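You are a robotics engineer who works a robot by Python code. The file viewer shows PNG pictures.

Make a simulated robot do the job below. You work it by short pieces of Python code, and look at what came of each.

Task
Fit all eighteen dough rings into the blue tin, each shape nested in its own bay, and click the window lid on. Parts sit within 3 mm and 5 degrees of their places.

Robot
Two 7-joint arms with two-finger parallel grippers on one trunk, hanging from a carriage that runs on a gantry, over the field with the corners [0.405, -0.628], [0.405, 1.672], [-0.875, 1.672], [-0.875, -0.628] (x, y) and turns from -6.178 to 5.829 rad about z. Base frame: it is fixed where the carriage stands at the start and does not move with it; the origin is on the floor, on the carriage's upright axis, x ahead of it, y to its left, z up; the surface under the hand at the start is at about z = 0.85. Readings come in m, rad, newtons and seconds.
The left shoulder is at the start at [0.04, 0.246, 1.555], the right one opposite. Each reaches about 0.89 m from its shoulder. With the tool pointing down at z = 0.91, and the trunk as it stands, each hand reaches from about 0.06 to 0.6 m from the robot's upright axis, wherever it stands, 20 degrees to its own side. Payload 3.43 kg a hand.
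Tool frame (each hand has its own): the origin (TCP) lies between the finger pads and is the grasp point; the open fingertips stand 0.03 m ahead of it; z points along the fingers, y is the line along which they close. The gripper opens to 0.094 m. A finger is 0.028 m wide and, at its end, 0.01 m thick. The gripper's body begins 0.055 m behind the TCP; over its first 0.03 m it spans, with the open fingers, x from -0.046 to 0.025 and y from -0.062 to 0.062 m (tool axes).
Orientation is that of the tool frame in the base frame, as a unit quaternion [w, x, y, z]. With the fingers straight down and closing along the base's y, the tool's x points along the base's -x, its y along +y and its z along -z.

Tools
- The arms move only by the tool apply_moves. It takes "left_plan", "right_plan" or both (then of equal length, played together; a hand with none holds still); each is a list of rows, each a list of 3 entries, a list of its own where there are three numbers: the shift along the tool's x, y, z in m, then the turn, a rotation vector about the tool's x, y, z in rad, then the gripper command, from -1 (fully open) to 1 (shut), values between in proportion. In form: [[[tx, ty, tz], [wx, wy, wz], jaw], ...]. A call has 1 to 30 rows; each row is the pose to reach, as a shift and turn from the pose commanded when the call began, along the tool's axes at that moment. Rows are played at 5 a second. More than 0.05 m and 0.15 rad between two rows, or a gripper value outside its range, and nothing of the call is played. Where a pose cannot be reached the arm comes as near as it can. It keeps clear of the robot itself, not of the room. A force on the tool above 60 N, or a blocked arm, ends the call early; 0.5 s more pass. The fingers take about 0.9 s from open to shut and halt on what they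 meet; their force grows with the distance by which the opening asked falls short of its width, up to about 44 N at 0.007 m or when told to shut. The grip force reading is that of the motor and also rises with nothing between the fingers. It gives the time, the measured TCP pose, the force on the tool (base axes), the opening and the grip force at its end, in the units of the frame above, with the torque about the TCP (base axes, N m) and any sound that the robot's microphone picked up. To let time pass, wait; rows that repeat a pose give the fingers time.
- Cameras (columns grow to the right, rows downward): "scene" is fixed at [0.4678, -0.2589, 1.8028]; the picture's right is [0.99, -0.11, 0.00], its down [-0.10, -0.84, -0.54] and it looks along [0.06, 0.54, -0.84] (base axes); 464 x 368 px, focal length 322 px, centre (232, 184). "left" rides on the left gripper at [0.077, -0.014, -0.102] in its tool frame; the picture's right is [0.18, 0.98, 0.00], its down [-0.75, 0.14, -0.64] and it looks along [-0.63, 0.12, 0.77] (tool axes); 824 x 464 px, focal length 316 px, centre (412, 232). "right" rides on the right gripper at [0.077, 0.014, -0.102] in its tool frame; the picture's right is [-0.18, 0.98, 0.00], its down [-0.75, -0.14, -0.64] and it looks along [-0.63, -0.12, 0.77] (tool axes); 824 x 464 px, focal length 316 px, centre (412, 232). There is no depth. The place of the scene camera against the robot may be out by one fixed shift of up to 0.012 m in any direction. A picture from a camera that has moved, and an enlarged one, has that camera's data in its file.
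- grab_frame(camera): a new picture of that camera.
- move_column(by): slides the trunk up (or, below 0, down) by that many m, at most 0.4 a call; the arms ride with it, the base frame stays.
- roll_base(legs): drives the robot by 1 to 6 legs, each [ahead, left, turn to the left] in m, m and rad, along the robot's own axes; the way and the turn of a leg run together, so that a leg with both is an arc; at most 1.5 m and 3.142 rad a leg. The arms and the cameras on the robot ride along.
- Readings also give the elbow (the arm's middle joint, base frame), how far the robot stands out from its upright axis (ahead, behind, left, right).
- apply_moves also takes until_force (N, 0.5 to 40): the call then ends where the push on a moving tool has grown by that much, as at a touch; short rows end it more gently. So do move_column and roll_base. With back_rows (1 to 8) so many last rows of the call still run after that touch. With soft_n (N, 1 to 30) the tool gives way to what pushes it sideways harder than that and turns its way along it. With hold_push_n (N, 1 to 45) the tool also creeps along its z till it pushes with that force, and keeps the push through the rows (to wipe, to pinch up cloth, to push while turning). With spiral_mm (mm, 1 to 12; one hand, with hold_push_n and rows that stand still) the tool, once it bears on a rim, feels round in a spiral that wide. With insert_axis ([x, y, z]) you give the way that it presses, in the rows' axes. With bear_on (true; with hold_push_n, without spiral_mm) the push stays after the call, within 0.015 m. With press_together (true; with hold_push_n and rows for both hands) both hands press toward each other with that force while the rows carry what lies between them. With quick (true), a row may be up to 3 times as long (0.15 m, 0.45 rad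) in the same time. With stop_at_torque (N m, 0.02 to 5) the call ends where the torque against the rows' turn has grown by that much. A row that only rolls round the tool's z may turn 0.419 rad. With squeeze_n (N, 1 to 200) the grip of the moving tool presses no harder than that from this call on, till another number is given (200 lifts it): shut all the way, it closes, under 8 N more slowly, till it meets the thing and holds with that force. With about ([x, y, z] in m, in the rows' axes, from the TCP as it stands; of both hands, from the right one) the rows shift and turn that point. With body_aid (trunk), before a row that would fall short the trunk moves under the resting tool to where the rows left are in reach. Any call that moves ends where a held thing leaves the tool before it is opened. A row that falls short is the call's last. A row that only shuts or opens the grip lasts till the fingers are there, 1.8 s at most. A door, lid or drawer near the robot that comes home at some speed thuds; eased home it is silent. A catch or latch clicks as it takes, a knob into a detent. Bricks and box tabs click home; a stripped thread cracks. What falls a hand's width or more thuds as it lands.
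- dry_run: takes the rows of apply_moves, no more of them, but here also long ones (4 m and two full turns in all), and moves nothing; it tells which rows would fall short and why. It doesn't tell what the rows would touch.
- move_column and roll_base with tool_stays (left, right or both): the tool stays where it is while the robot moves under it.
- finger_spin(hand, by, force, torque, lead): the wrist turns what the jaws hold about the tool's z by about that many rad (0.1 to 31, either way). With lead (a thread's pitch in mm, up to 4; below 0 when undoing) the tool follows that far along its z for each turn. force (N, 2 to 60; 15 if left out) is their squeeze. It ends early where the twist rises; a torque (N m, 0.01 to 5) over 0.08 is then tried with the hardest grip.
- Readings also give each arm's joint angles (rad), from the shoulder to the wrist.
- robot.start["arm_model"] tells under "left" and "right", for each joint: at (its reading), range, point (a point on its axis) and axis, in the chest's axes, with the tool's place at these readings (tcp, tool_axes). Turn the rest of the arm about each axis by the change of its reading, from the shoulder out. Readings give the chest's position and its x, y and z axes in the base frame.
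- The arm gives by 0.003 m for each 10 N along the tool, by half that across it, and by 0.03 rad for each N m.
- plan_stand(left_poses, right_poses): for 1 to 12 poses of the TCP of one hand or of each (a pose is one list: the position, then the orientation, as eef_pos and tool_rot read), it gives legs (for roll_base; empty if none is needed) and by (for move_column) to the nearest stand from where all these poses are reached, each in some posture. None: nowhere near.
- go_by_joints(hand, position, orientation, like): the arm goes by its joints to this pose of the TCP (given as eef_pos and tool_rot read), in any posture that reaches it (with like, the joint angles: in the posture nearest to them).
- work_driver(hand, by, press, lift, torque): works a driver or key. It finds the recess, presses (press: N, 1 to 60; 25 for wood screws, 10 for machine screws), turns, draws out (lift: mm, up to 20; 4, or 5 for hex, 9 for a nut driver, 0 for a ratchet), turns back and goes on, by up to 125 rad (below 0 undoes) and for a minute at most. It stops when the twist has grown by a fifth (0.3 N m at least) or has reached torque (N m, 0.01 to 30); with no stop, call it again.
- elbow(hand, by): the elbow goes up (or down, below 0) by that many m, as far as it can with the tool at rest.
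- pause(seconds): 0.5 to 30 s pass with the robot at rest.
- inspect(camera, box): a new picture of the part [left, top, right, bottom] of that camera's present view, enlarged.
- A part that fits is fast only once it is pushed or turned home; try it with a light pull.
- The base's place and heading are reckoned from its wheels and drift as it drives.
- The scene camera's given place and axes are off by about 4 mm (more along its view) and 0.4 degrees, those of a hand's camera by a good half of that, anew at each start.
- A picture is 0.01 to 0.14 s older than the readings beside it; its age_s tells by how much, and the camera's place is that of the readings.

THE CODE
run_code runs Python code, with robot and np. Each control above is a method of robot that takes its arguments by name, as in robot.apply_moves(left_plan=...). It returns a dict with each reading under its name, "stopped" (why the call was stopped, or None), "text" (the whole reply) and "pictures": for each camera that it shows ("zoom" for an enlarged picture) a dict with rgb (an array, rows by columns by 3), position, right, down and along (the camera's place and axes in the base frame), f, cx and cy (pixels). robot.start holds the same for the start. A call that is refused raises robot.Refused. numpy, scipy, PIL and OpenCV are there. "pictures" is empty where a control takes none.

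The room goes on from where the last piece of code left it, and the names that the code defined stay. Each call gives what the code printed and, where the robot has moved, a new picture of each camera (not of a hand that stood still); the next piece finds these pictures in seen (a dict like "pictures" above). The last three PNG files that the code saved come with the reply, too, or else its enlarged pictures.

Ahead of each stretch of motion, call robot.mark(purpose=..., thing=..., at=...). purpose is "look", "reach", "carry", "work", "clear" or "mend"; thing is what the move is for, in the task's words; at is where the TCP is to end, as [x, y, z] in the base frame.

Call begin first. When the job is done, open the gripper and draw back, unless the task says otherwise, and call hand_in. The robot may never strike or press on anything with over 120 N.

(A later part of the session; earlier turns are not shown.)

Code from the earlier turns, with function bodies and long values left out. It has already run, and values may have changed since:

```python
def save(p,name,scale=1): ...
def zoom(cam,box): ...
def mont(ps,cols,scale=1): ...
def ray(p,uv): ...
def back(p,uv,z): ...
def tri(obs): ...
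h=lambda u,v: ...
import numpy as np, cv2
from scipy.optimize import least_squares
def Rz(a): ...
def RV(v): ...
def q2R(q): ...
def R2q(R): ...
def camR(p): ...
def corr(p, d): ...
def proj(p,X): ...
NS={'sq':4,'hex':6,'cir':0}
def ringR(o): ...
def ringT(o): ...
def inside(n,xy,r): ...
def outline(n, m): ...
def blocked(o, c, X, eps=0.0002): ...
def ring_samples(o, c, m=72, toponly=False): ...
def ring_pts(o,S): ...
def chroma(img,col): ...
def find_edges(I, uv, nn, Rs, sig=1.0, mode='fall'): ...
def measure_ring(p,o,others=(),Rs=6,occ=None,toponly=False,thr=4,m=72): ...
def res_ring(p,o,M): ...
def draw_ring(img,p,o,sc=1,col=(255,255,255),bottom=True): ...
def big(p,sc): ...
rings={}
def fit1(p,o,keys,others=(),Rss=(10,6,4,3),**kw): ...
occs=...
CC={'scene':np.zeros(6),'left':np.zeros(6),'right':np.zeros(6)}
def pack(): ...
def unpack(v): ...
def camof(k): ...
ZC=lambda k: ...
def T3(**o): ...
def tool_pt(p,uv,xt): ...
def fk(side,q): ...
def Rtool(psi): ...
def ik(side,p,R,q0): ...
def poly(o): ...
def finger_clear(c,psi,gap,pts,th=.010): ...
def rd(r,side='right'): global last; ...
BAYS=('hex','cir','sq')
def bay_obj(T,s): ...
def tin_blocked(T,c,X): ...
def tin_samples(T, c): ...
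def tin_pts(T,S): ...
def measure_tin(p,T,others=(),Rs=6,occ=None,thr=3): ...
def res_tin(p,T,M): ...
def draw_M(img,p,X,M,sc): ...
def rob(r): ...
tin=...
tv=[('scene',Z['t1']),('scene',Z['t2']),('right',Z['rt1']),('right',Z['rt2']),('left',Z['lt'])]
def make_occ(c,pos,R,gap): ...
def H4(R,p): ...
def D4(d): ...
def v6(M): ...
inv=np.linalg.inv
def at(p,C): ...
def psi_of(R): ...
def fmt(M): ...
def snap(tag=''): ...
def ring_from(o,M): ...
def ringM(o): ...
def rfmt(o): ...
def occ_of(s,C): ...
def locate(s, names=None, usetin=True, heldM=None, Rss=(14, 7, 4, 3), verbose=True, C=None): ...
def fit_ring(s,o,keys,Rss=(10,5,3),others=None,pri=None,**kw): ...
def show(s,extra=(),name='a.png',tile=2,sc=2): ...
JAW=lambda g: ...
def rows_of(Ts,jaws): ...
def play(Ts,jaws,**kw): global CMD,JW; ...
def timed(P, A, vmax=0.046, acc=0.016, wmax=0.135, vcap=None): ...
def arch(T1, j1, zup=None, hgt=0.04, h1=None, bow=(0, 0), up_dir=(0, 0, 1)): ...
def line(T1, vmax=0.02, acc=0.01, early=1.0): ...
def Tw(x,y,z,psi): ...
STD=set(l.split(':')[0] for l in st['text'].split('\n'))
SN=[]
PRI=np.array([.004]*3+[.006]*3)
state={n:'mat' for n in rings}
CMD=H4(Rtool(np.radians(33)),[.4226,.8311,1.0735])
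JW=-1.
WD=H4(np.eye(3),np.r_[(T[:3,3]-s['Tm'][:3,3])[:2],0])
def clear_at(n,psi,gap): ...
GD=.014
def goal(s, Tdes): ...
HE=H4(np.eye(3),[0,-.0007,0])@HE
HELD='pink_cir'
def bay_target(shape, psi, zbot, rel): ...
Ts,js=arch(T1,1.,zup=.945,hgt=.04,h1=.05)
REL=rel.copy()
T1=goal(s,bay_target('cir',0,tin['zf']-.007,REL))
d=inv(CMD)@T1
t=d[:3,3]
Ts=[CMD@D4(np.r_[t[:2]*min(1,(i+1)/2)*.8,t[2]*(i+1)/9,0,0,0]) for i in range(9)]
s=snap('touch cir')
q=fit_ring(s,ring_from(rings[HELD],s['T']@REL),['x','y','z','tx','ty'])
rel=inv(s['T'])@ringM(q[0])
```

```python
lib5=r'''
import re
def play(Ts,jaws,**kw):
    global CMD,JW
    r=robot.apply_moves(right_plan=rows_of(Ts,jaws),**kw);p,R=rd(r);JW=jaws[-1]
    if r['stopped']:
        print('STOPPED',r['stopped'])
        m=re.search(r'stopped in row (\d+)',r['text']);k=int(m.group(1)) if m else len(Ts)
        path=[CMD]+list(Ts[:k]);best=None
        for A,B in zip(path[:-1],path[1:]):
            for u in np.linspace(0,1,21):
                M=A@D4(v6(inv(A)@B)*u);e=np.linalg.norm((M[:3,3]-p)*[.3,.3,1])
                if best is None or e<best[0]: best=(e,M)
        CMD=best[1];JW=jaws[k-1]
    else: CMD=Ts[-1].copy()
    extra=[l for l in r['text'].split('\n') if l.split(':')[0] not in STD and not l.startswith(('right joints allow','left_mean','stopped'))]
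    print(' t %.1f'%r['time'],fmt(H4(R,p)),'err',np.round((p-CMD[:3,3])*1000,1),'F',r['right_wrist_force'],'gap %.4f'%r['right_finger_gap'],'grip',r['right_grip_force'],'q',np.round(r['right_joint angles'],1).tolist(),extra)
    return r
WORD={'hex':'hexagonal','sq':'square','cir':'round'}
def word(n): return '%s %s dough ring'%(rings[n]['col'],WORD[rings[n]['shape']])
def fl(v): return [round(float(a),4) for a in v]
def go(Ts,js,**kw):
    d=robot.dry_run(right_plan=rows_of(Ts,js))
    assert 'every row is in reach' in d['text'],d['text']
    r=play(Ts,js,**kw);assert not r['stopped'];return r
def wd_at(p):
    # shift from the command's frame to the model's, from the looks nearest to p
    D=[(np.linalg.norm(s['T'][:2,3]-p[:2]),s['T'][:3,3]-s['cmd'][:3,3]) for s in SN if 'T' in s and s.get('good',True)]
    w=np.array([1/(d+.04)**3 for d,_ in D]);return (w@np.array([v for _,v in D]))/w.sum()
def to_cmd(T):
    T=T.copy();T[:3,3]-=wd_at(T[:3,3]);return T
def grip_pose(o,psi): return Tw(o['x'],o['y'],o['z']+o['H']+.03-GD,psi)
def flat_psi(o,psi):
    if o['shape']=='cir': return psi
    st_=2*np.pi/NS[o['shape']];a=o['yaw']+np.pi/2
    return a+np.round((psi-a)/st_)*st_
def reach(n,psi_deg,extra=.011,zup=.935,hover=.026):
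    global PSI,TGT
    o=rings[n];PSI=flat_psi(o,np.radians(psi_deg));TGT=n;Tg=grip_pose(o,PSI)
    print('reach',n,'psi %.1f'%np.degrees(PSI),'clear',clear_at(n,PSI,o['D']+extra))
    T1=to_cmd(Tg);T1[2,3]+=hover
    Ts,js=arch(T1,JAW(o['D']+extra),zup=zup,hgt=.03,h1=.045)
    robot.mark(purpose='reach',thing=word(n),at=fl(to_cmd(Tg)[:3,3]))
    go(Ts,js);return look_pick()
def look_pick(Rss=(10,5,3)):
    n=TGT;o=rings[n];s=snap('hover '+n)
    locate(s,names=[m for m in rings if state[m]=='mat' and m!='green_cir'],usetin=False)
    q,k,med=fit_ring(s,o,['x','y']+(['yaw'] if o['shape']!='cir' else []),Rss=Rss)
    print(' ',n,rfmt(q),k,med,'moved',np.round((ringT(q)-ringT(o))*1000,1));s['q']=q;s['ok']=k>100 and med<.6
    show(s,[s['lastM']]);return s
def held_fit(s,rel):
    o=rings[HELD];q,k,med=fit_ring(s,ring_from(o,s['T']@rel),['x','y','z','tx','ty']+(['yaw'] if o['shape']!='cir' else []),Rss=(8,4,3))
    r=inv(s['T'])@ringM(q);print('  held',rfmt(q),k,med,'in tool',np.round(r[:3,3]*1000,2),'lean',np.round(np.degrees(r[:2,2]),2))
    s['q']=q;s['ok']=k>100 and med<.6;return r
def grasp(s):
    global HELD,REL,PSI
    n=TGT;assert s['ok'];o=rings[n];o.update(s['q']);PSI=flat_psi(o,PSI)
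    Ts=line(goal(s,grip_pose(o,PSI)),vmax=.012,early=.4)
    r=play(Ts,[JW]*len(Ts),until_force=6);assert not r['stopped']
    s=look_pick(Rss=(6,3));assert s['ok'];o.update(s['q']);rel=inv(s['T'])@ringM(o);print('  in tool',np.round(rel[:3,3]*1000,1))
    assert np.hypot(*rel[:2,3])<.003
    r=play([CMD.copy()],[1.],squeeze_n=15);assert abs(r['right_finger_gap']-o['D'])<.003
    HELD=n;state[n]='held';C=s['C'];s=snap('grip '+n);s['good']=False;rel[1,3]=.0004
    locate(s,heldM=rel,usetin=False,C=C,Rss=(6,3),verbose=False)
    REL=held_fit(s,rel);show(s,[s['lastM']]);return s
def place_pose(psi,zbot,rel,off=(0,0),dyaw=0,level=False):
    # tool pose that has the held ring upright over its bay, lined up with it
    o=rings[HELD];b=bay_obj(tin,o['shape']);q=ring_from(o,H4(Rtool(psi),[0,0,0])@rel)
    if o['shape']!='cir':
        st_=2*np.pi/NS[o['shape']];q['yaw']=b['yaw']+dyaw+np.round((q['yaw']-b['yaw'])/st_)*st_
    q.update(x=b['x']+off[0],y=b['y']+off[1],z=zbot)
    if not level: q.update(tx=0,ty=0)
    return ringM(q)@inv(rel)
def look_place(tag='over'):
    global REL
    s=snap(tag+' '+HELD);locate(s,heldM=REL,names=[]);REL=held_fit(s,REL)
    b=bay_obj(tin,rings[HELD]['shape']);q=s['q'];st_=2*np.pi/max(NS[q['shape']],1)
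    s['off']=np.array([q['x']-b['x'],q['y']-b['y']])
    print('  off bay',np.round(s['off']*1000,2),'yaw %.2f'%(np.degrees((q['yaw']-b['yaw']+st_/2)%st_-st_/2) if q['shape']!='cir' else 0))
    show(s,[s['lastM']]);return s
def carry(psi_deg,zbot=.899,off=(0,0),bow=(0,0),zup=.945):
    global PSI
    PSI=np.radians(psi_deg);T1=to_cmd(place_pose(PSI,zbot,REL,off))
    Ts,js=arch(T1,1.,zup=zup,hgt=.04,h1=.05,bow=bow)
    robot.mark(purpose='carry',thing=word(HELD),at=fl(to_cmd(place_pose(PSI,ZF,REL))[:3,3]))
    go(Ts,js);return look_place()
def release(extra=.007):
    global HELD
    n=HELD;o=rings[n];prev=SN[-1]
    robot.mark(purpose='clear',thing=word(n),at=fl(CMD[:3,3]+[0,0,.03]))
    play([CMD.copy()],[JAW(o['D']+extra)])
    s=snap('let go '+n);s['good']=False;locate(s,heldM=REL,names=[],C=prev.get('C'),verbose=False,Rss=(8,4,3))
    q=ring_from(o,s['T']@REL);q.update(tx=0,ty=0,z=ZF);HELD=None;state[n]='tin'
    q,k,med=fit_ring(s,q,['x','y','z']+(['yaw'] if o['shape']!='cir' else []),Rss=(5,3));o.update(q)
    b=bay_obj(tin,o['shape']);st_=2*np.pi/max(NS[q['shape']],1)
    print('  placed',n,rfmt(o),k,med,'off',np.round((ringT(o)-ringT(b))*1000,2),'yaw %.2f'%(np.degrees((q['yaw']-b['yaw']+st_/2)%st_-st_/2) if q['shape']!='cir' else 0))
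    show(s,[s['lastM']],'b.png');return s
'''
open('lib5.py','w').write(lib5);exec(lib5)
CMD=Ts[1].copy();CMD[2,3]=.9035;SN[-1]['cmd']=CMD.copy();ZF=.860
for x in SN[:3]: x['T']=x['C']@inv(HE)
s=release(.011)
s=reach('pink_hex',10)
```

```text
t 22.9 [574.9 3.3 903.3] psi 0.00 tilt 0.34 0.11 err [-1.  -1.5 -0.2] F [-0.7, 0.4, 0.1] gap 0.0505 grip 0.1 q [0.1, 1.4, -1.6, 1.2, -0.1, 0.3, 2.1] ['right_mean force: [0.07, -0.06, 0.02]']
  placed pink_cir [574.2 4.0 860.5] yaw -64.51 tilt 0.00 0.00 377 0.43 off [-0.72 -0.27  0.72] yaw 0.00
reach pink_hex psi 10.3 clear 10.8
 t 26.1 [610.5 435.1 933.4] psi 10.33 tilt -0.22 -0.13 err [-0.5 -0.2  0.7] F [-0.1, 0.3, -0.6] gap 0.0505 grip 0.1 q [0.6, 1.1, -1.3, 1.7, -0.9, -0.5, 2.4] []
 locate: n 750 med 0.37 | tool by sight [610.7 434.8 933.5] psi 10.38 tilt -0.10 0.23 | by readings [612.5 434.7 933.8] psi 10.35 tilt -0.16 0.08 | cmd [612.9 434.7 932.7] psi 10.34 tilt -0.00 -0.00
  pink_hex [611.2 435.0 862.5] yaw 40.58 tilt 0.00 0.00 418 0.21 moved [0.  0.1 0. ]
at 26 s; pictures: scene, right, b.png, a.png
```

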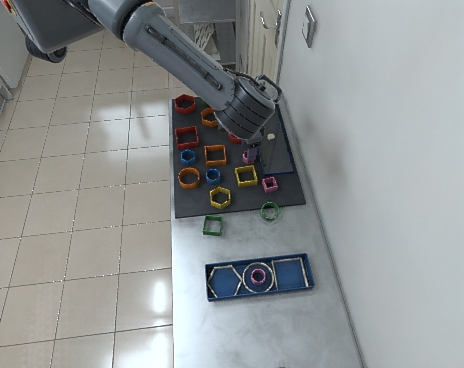

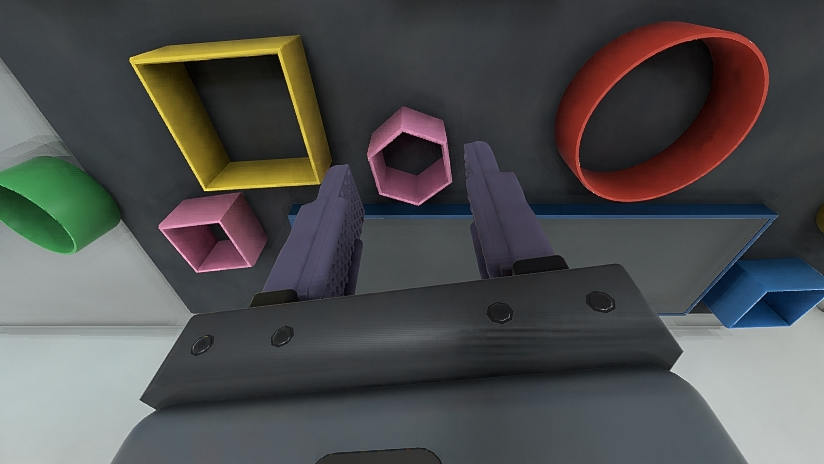

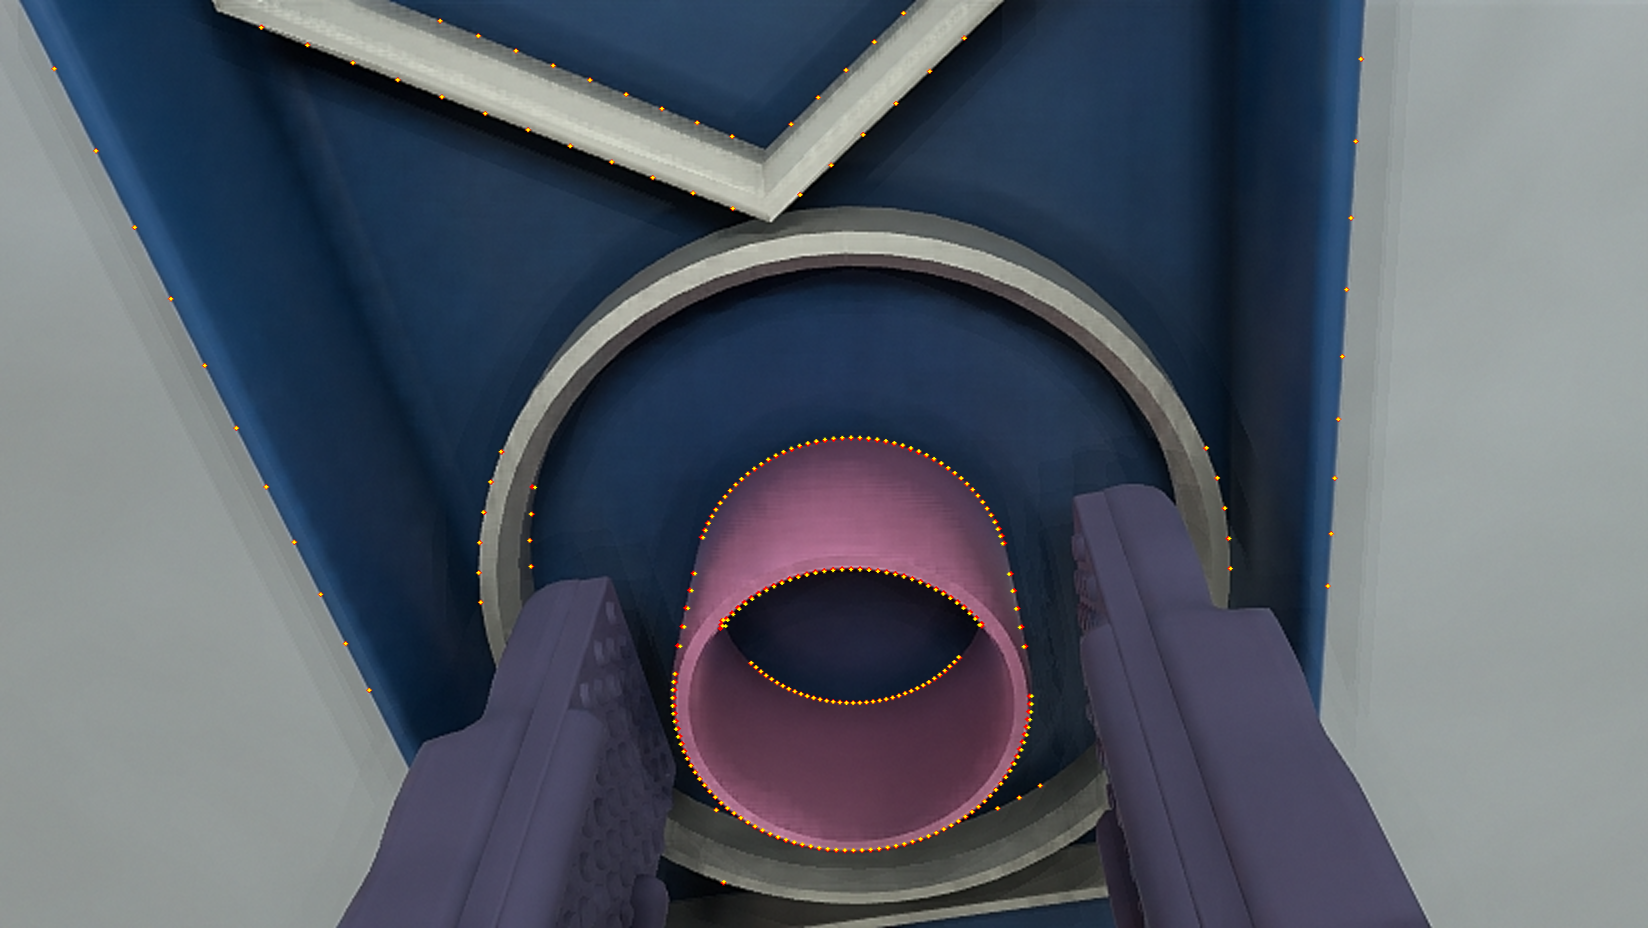

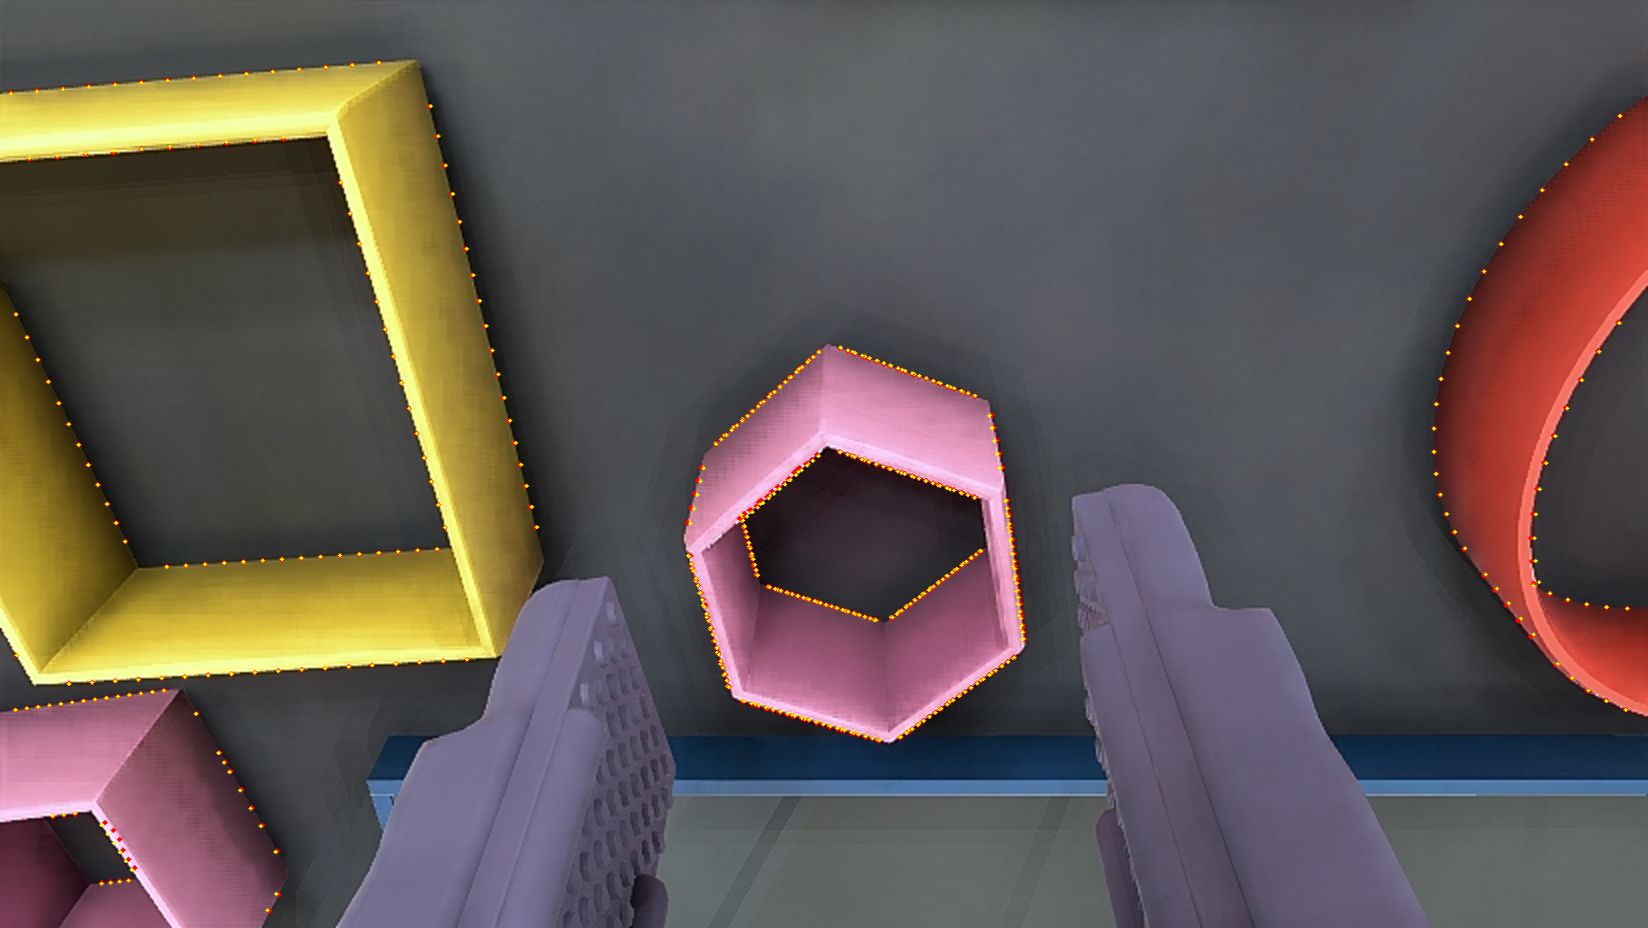

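```python
ZF=.8603
s=grasp(s)
s=carry(0,zbot=.898)
```

```text
t 27.6 [612.7 435.3 906.9] psi 10.33 tilt -0.10 -0.12 err [ 1.1 -0.3  0.7] F [0.2, -0.1, 0.1] gap 0.0505 grip 0.0 q [0.5, 1.0, -1.3, 1.6, -0.9, -0.5, 2.3] []
 locate: n 589 med 0.36 | tool by sight [611.6 435.1 907.2] psi 10.36 tilt -0.06 0.18 | by readings [613.4 434.7 907.2] psi 10.35 tilt -0.16 -0.00 | cmd [613.5 435.0 906.2] psi 10.54 tilt 0.10 -0.23
  pink_hex [611.2 435.1 862.5] yaw 40.63 tilt 0.00 0.00 367 0.21 moved [0.  0.1 0. ]
  in tool [ 0.3  0.1 44.7]
 t 28.9 [612.2 435.0 906.6] psi 10.33 tilt -0.30 -0.49 err [ 0.6 -0.6  0.4] F [0.7, 0.0, 0.1] gap 0.0399 grip 12.2 q [0.5, 1.0, -1.3, 1.6, -0.9, -0.5, 2.3] ['right_mean force: [-0.22, 0.13, 0.11]']
  held [611.2 435.1 862.6] yaw 40.79 tilt 0.28 -0.30 279 0.21 in tool [ 0.07  0.48 44.41] lean [-0.   -0.46]
 t 32.3 [476.0 3.1 942.1] psi -0.92 tilt -0.46 0.00 err [-1.2 -3.   0.7] F [0.6, 0.4, -1.1] gap 0.0399 grip 12.4 q [-0.0, 1.6, -1.7, 1.5, 0.2, 0.1, 2.2] []
 locate: n 114 med 0.15 | tool by sight [477.3 4.9 942.4] psi -1.00 tilt -0.43 -0.06 | by readings [477.2 3.0 942.5] psi -1.07 tilt -0.48 -0.04 | cmd [479.1 5.5 941.4] psi -0.85 tilt -0.46 0.00
  held [477.3 5.0 897.8] yaw 29.38 tilt -0.00 -0.13 284 0.15 in tool [ 0.05  0.47 44.6 ] lean [ 0.06 -0.43]
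  off bay [1.11 0.05] yaw -0.19
at 32 s; pictures: scene, right, a.png
```

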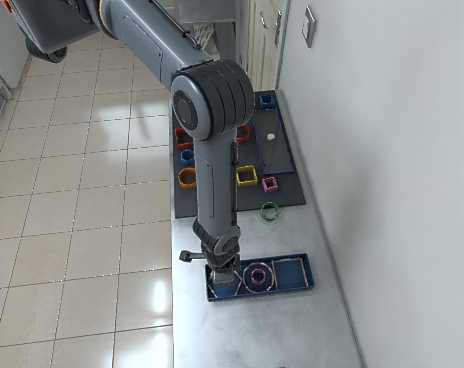

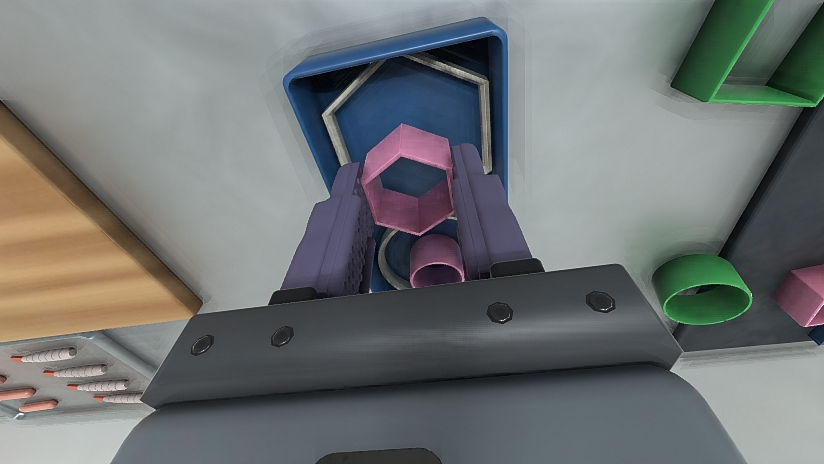

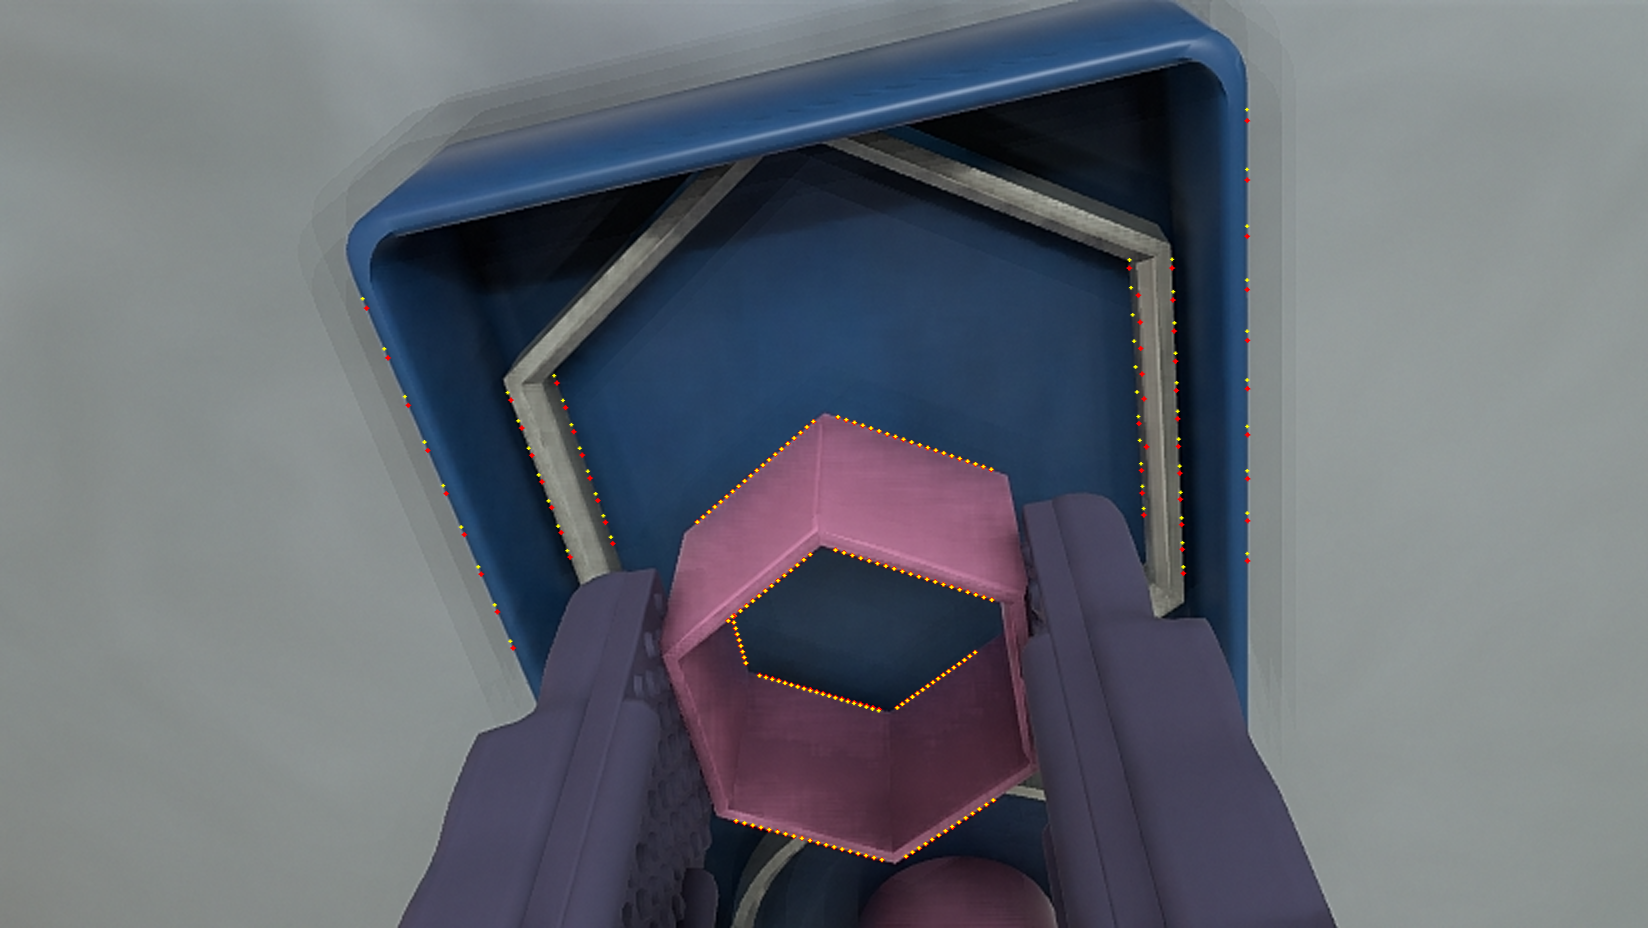

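```python
lib6=r'''
def tin_samples(T,c):
    rows=[]
    for k,s in enumerate(BAYS):
        o=bay_obj(T,s);P,N=outline(NS[s],72);R=ringR(o);cl=(c-ringT(o))@R;Rl=Rz(o['yaw']-T['yaw'])
        for p,nn in zip(P,N):
            fo=(cl[:2]-p*T['Do']/2)@nn/cl[2];fi=-(cl[:2]-p*T['Di']/2)@nn/cl[2]
            p3=(Rl@np.r_[p,0])[:2];t=Rl@[-nn[1],nn[0],0];n3=Rl@np.r_[nn,0]
            if fo<-.02: rows.append(np.r_[k,p3,0,t,-n3])
            if fi>.1: rows.append(np.r_[k,p3,1,t,0,0,1])
            if -.55<fi<-.05: rows.append(np.r_[k,p3,2,t,n3])
    cl=(c-[T['x'],T['y'],T['zt']])@Rz(T['yaw'])
    for nn,m in(((1,0),24),((-1,0),24),((0,1),60),((0,-1),60)):
        nn=np.array(nn,float);t=np.array([-nn[1],nn[0]])
        for s in np.linspace(-1,1,m)*(.8 if m==24 else .93):
            p=nn+t*s;f=(cl[:2]-p*[T['L']/2,T['W']/2])@nn/cl[2]
            if f<-.03: rows.append(np.r_[3,p,0,t,0,-nn,0])
            if f>.05: rows.append(np.r_[3,p,1,t,0,nn,0])
    return np.array(rows)
def tin_pts(T,S):
    k=S[:,0].astype(int);e=S[:,3].astype(int)
    r=np.array([T['Do'],T['Di'],T['Di']])[e]/2
    x=np.array([T['xhex'],T['xcir'],T['xsq'],0])[k]
    L=np.c_[x+S[:,1]*r,S[:,2]*r,np.array([T['zb'],T['zf'],T['zk']])[e]]
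    w=k==3;tw=e[w]*T['tw']
    L[w]=np.c_[S[w,1]*(T['L']/2-tw),S[w,2]*(T['W']/2-tw),np.full(w.sum(),T['zt'])]
    return L@Rz(T['yaw']).T+[T['x'],T['y'],0]
def measure_tin(p,T,others=(),Rs=6,occ=None,thr=3):
    c=p['position'];S=tin_samples(T,c);X=tin_pts(T,S);R=Rz(T['yaw'])
    fr=(X-c)@p['along']>0.02;S=S[fr];X=X[fr]
    if len(S)==0: return None
    uv=proj(p,X);t=proj(p,X+S[:,4:7]@R.T*1e-4)-uv;t/=np.linalg.norm(t,axis=1,keepdims=True)
    nn=np.stack([t[:,1],-t[:,0]],1);into=proj(p,X+S[:,7:10]@R.T*1e-4)-uv
    nn*=-np.sign((nn*into).sum(1))[:,None]
    Hh,W=p['rgb'].shape[:2];ok=(uv[:,0]>4)&(uv[:,0]<W-4)&(uv[:,1]>4)&(uv[:,1]<Hh-4)
    S,uv,nn,X=S[ok],uv[ok],nn[ok],X[ok];ok=ok[ok]
    if len(S)==0: return None
    CR=camR(p);dn=nn@CR[:,:2].T;Xo=X+dn*.0012;Xi=X-dn*.0012;w=S[:,0]==3;wi=w&(S[:,3]==1)
    ok&=w|~(tin_blocked(T,c,Xo)|tin_blocked(T,c,Xi))
    d=Xo-c;Xb=Xo+d*((T['zf']-.001-Xo[:,2])/d[:,2])[:,None]
    for k,s in enumerate(BAYS): ok&=(w&~wi)|((S[:,0]==k)&(S[:,3]==2))|~blocked(bay_obj(T,s),c,Xb)
    for q in others:
        if abs(q['y']-T['y'])<.2: ok&=~(blocked(q,c,Xb)|blocked(q,c,Xi))
    if occ is not None: ok&=~(occ(Xo)|occ(Xi))
    if ok.sum()==0: return None
    S,uv,nn,X,w,wi=S[ok],uv[ok],nn[ok],X[ok],w[ok],wi[ok];cache=p.setdefault('cache',{})
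    if 'b' not in cache: cache['r']=p['rgb'][...,0].astype(np.float32);cache['nr']=-cache['r'];cache['b']=p['rgb'][...,2].astype(np.float32)
    off=np.zeros(len(S));g=off.copy()
    for m,ch in((~w,'r'),(w&~wi,'nr'),(wi,'b')):
        if m.any(): off[m],g[m]=find_edges(cache[ch],uv[m],nn[m],Rs)
    k=g>thr
    if k.sum()==0: return None
    return dict(S=S[k],uv=(uv+off[:,None]*nn)[k],nn=nn[k],g=g[k],mm=((X-c)@p['along']/p['f']*1000)[k])
'''
open('lib6.py','w').write(lib6);exec(lib6)
tin['zk']=.865
s=SN[-1];s['held']=(HELD,REL.copy())
close=[x for x in SN if x['tag'] in('over cir','low cir','let go pink_cir','over pink_hex')]
for x in close:
    x['oth']=[ring_from(rings['pink_cir'],x['T']@H4(Rtool(0),[.0003,.0004,.044]))] if x is not s else [ring_from(rings[HELD],x['T']@REL),rings['pink_cir']]
s['C']=H4(np.eye(3),[-.001,0,0])@s['C']
keys=['L','W','tw','zt','zb','zf','zk','Do','Di','xhex','xcir','xsq','x','y','yaw']
def refine_tin(close,Rss=(7,4,3)):
  for Rs in Rss:
    far=[(corr(p,CC[c]),) for c,p in tv];far=[(pc[0],measure_tin(pc[0],tin,Rs=min(Rs,4),occ=occs.get(c))) for pc,(c,p) in zip(far,tv)]
    near=[(i,p,measure_tin(at(p,x['C']),tin,x['oth'],Rs,occ=occ_of(x,x['C']))) for i,x in enumerate(close) for p in x['tiles']];near=[a for a in near if a[2] is not None]
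    def f(v,raw=False):
        T=dict(tin);T.update(zip(keys,v));Cs=[x['C']@D4(v[len(keys)+6*i:][:6]) for i,x in enumerate(close)]
        a=[res_tin(p,T,M) for p,M in far]+[res_tin(at(p,Cs[i]),T,M) for i,p,M in near]
        if raw: return T,Cs,a
        pr=[v6(inv(x['Tm']@HE)@C)/PRI for x,C in zip(close,Cs)]
        return np.r_[rob(np.concatenate(a)/max(.6,Rs/4))*.4,np.concatenate(pr)]
    r=least_squares(f,[tin[k] for k in keys]+[0]*6*len(close),x_scale='jac');T,Cs,a=f(r.x,True);tin.update(T)
    for x,C in zip(close,Cs): x['C']=C;x['T']=C@inv(HE)
    print(Rs,[ (len(b),round(float(np.median(abs(b))),2)) for b in a])
refine_tin(close)
print({k:round(float(v)*1000,2) for k,v in tin.items()})
for x in close: print(x['tag'],fmt(x['T']),'|',fmt(x['Tm']))
locate(s,heldM=REL,names=[],C=s['C'],Rss=(4,3));REL=held_fit(s,REL);print(rfmt(bay_obj(tin,'hex')));show(s,[s['lastM']])
```

```text
7 [(270, 0.11), (257, 0.09), (135, 0.19), (154, 0.1), (107, 0.15), (71, 0.11), (46, 0.14), (105, 0.13), (69, 0.1), (41, 0.11), (100, 0.12), (68, 0.1), (40, 0.14), (99, 0.14), (54, 0.28), (52, 0.79), (112, 0.35)]
4 [(270, 0.09), (260, 0.08), (137, 0.17), (154, 0.11), (107, 0.1), (71, 0.06), (46, 0.08), (105, 0.07), (69, 0.06), (41, 0.1), (100, 0.06), (67, 0.06), (40, 0.07), (97, 0.07), (52, 0.12), (53, 0.14), (111, 0.13)]
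3 [(270, 0.09), (259, 0.07), (137, 0.16), (154, 0.11), (107, 0.11), (71, 0.06), (46, 0.08), (105, 0.07), (69, 0.04), (41, 0.09), (100, 0.06), (66, 0.05), (40, 0.06), (97, 0.06), (52, 0.1), (53, 0.12), (110, 0.11)]
{'x': 574.86, 'y': 4.24, 'yaw': -7.51, 'L': 303.38, 'W': 99.66, 'tw': 3.15, 'zt': 891.64, 'zb': 869.75, 'zf': 859.92, 'Do': 90.33, 'Di': 82.25, 'xhex': -98.73, 'xcir': 0.07, 'xsq': 92.87, 'zk': 867.08}
over cir [571.8 3.2 943.8] psi -0.09 tilt -0.20 -0.20 | [572.1 3.4 943.7] psi -0.10 tilt -0.19 -0.19
low cir [576.2 4.4 906.0] psi -0.05 tilt -0.09 0.11 | [576.2 4.4 906.4] psi -0.07 tilt -0.10 0.07
let go pink_cir [574.3 4.4 904.6] psi -0.05 tilt 0.34 0.12 | [574.4 3.7 904.2] psi -0.06 tilt 0.31 0.13
over pink_hex [475.2 5.0 942.4] psi -1.02 tilt -0.49 -0.10 | [475.2 3.7 942.5] psi -1.07 tilt -0.48 -0.04
 locate: n 201 med 0.08 | tool by sight [475.3 4.9 942.4] psi -1.01 tilt -0.47 -0.02 | by readings [477.2 3.0 942.5] psi -1.07 tilt -0.48 -0.04 | cmd [479.1 5.5 941.4] psi -0.85 tilt -0.46 0.00
  held [475.3 5.1 897.8] yaw 29.36 tilt -0.04 -0.09 284 0.15 in tool [ 0.05  0.47 44.6 ] lean [ 0.06 -0.43]
[476.1 5.0 859.9] yaw 29.57 tilt 0.00 0.00
at 32 s; pictures: a.png
```

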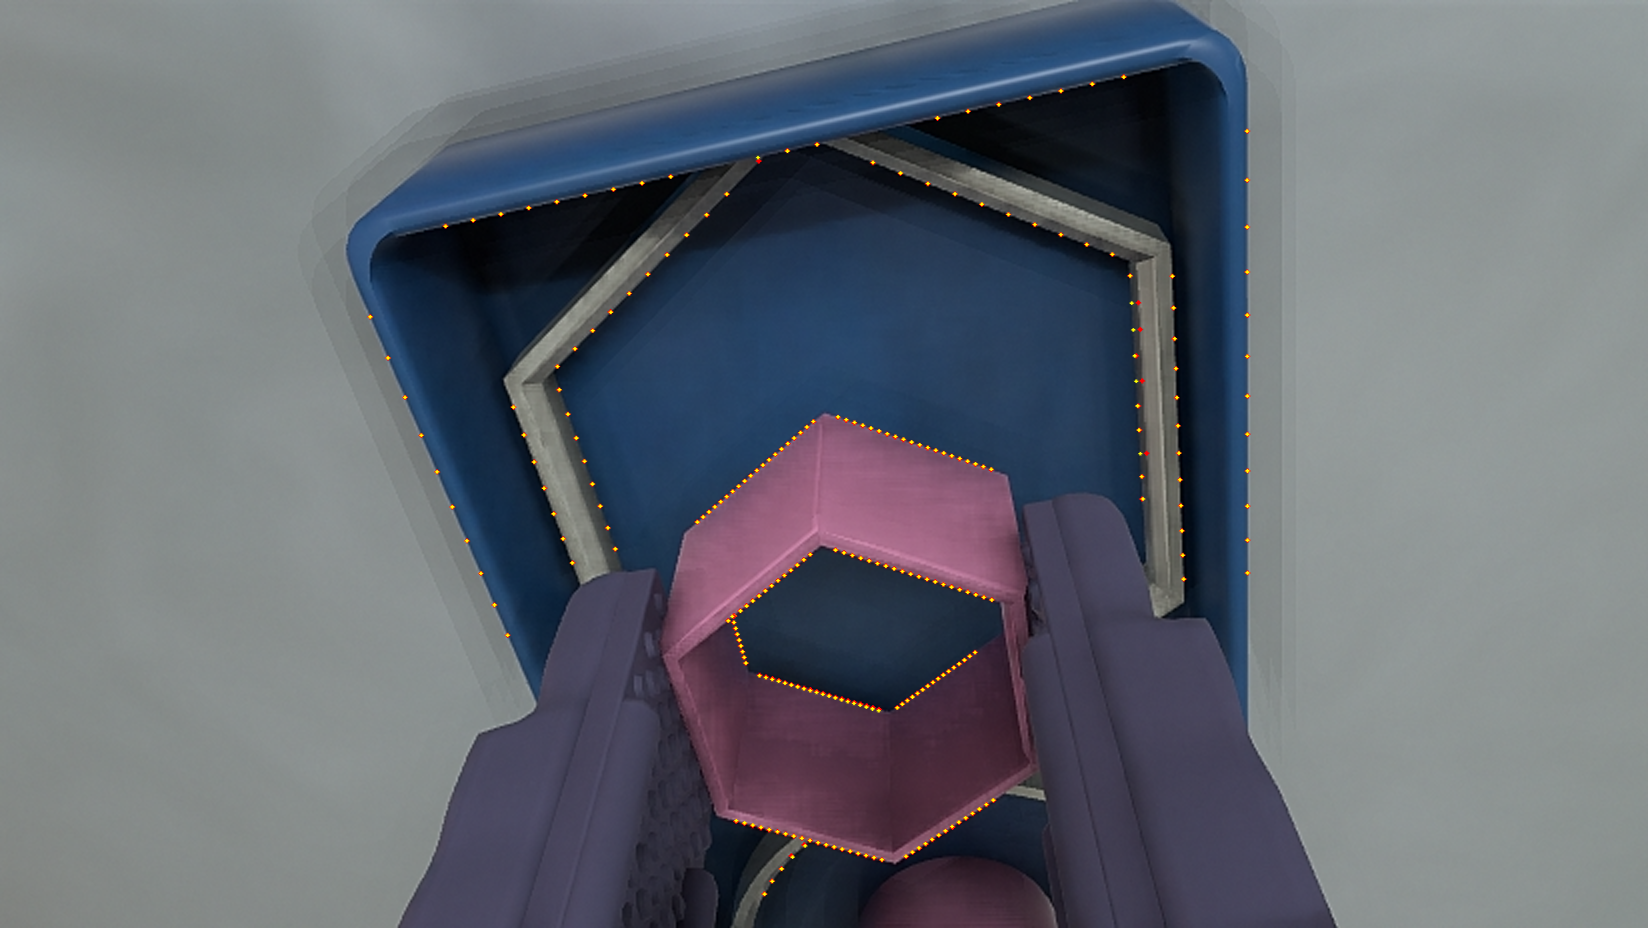

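```python
WD=np.eye(4);PRI=np.array([.002]*3+[.003]*3);ZF=.8602
def lower(s,zbot,off=(0,0),bias=(0,0),gain=1.,vmax=.016,early=.4,force=None,dyaw=0,tag='low'):
    assert s['ok']
    Td=place_pose(psi_of(s['T'][:3,:3]),zbot,REL,np.array(off)-np.array(bias),dyaw)
    d=v6(inv(s['T'])@Td);d[[0,1,3,4,5]]*=gain
    Ts=line(CMD@D4(d),vmax=vmax,early=early);kw={} if force is None else dict(until_force=force)
    r=play(Ts,[1.]*len(Ts),**kw);s=look_place(tag);s['stopped']=r['stopped'];s['good']=False;return s
s=lower(s,ZF+.004,bias=(.0008,.0002))
if np.hypot(*s['off'])<.002:
    s=lower(s,ZF-.0003,gain=.7,vmax=.002,early=.6,force=4,tag='down')
    if np.hypot(*s['off'])<.0012 and s['q']['z']<ZF+.001:
        release(.011);s=reach('pink_sq',8)
```

```text
t 33.4 [475.6 5.1 909.2] psi -0.92 tilt -0.46 0.00 err [-1.7 -0.7  1.3] F [-0.3, 0.6, -0.1] gap 0.0399 grip 12.4 q [-0.0, 1.5, -1.7, 1.4, 0.2, 0.1, 2.2] []
 locate: n 172 med 0.07 | tool by sight [476.2 4.9 908.8] psi -0.99 tilt -0.48 -0.07 | by readings [475.6 5.0 909.3] psi -0.95 tilt -0.48 -0.07 | cmd [477.3 5.8 907.9] psi -0.65 tilt -0.42 0.09
  held [476.2 5.0 864.1] yaw 29.42 tilt 0.01 -0.13 262 0.12 in tool [ 0.    0.5  44.69] lean [ 0.06 -0.49]
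  off bay [0.08 0.06] yaw -0.15
STOPPED stopped in row 3 (right hand): the force on the tool changed by as much as was asked; the commanded pose now lies on the row's line, as far along as the tool got
 t 34.9 [476.9 4.6 905.1] psi -0.46 tilt -0.46 -0.11 err [-0.4 -1.1  0. ] F [0.3, -0.7, 0.5] gap 0.0399 grip 12.4 q [-0.0, 1.5, -1.7, 1.4, 0.2, 0.1, 2.2] []
 locate: n 174 med 0.08 | tool by sight [476.3 4.7 905.2] psi -0.49 tilt -0.52 -0.08 | by readings [476.3 4.0 904.8] psi -0.52 tilt -0.54 -0.08 | cmd [477.3 5.7 905.1] psi -0.55 tilt -0.43 0.18
  held [476.3 4.8 860.6] yaw 29.91 tilt -0.01 -0.15 249 0.17 in tool [ 0.04  0.52 44.61] lean [ 0.06 -0.51]
  off bay [ 0.2  -0.18] yaw 0.34
 t 35.6 [476.8 4.5 905.1] psi -0.46 tilt -0.46 -0.11 err [-0.5 -1.2  0. ] F [0.0, -0.5, -0.2] gap 0.0507 grip 0.1 q [-0.0, 1.5, -1.7, 1.4, 0.2, 0.1, 2.2] ['right_mean force: [-0.09, -0.05, -0.27]']
  placed pink_hex [476.3 4.9 860.5] yaw 29.87 tilt 0.00 0.00 346 0.37 off [ 0.18 -0.1   0.58] yaw 0.30
reach pink_sq psi 8.1 clear 9.1
 t 38.4 [664.7 309.1 930.2] psi 8.15 tilt -0.11 -0.12 err [-0.4 -0.8 -1.9] F [0.5, 0.3, -0.5] gap 0.0507 grip 0.0 q [0.4, 1.2, -1.2, 1.5, -0.8, -0.3, 2.1] []
 locate: n 345 med 0.25 | tool by sight [665.9 309.5 930.4] psi 8.01 tilt -0.11 0.26 | by readings [665.2 309.5 930.4] psi 8.07 tilt -0.14 0.04 | cmd [665.1 309.9 932.1] psi 8.13 tilt 0.00 0.00
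  pink_sq [664.8 309.3 862.5] yaw 8.17 tilt 0.00 0.00 370 0.18 moved [0. 0. 0.]
at 38 s; pictures: scene, right, b.png, a.png
```

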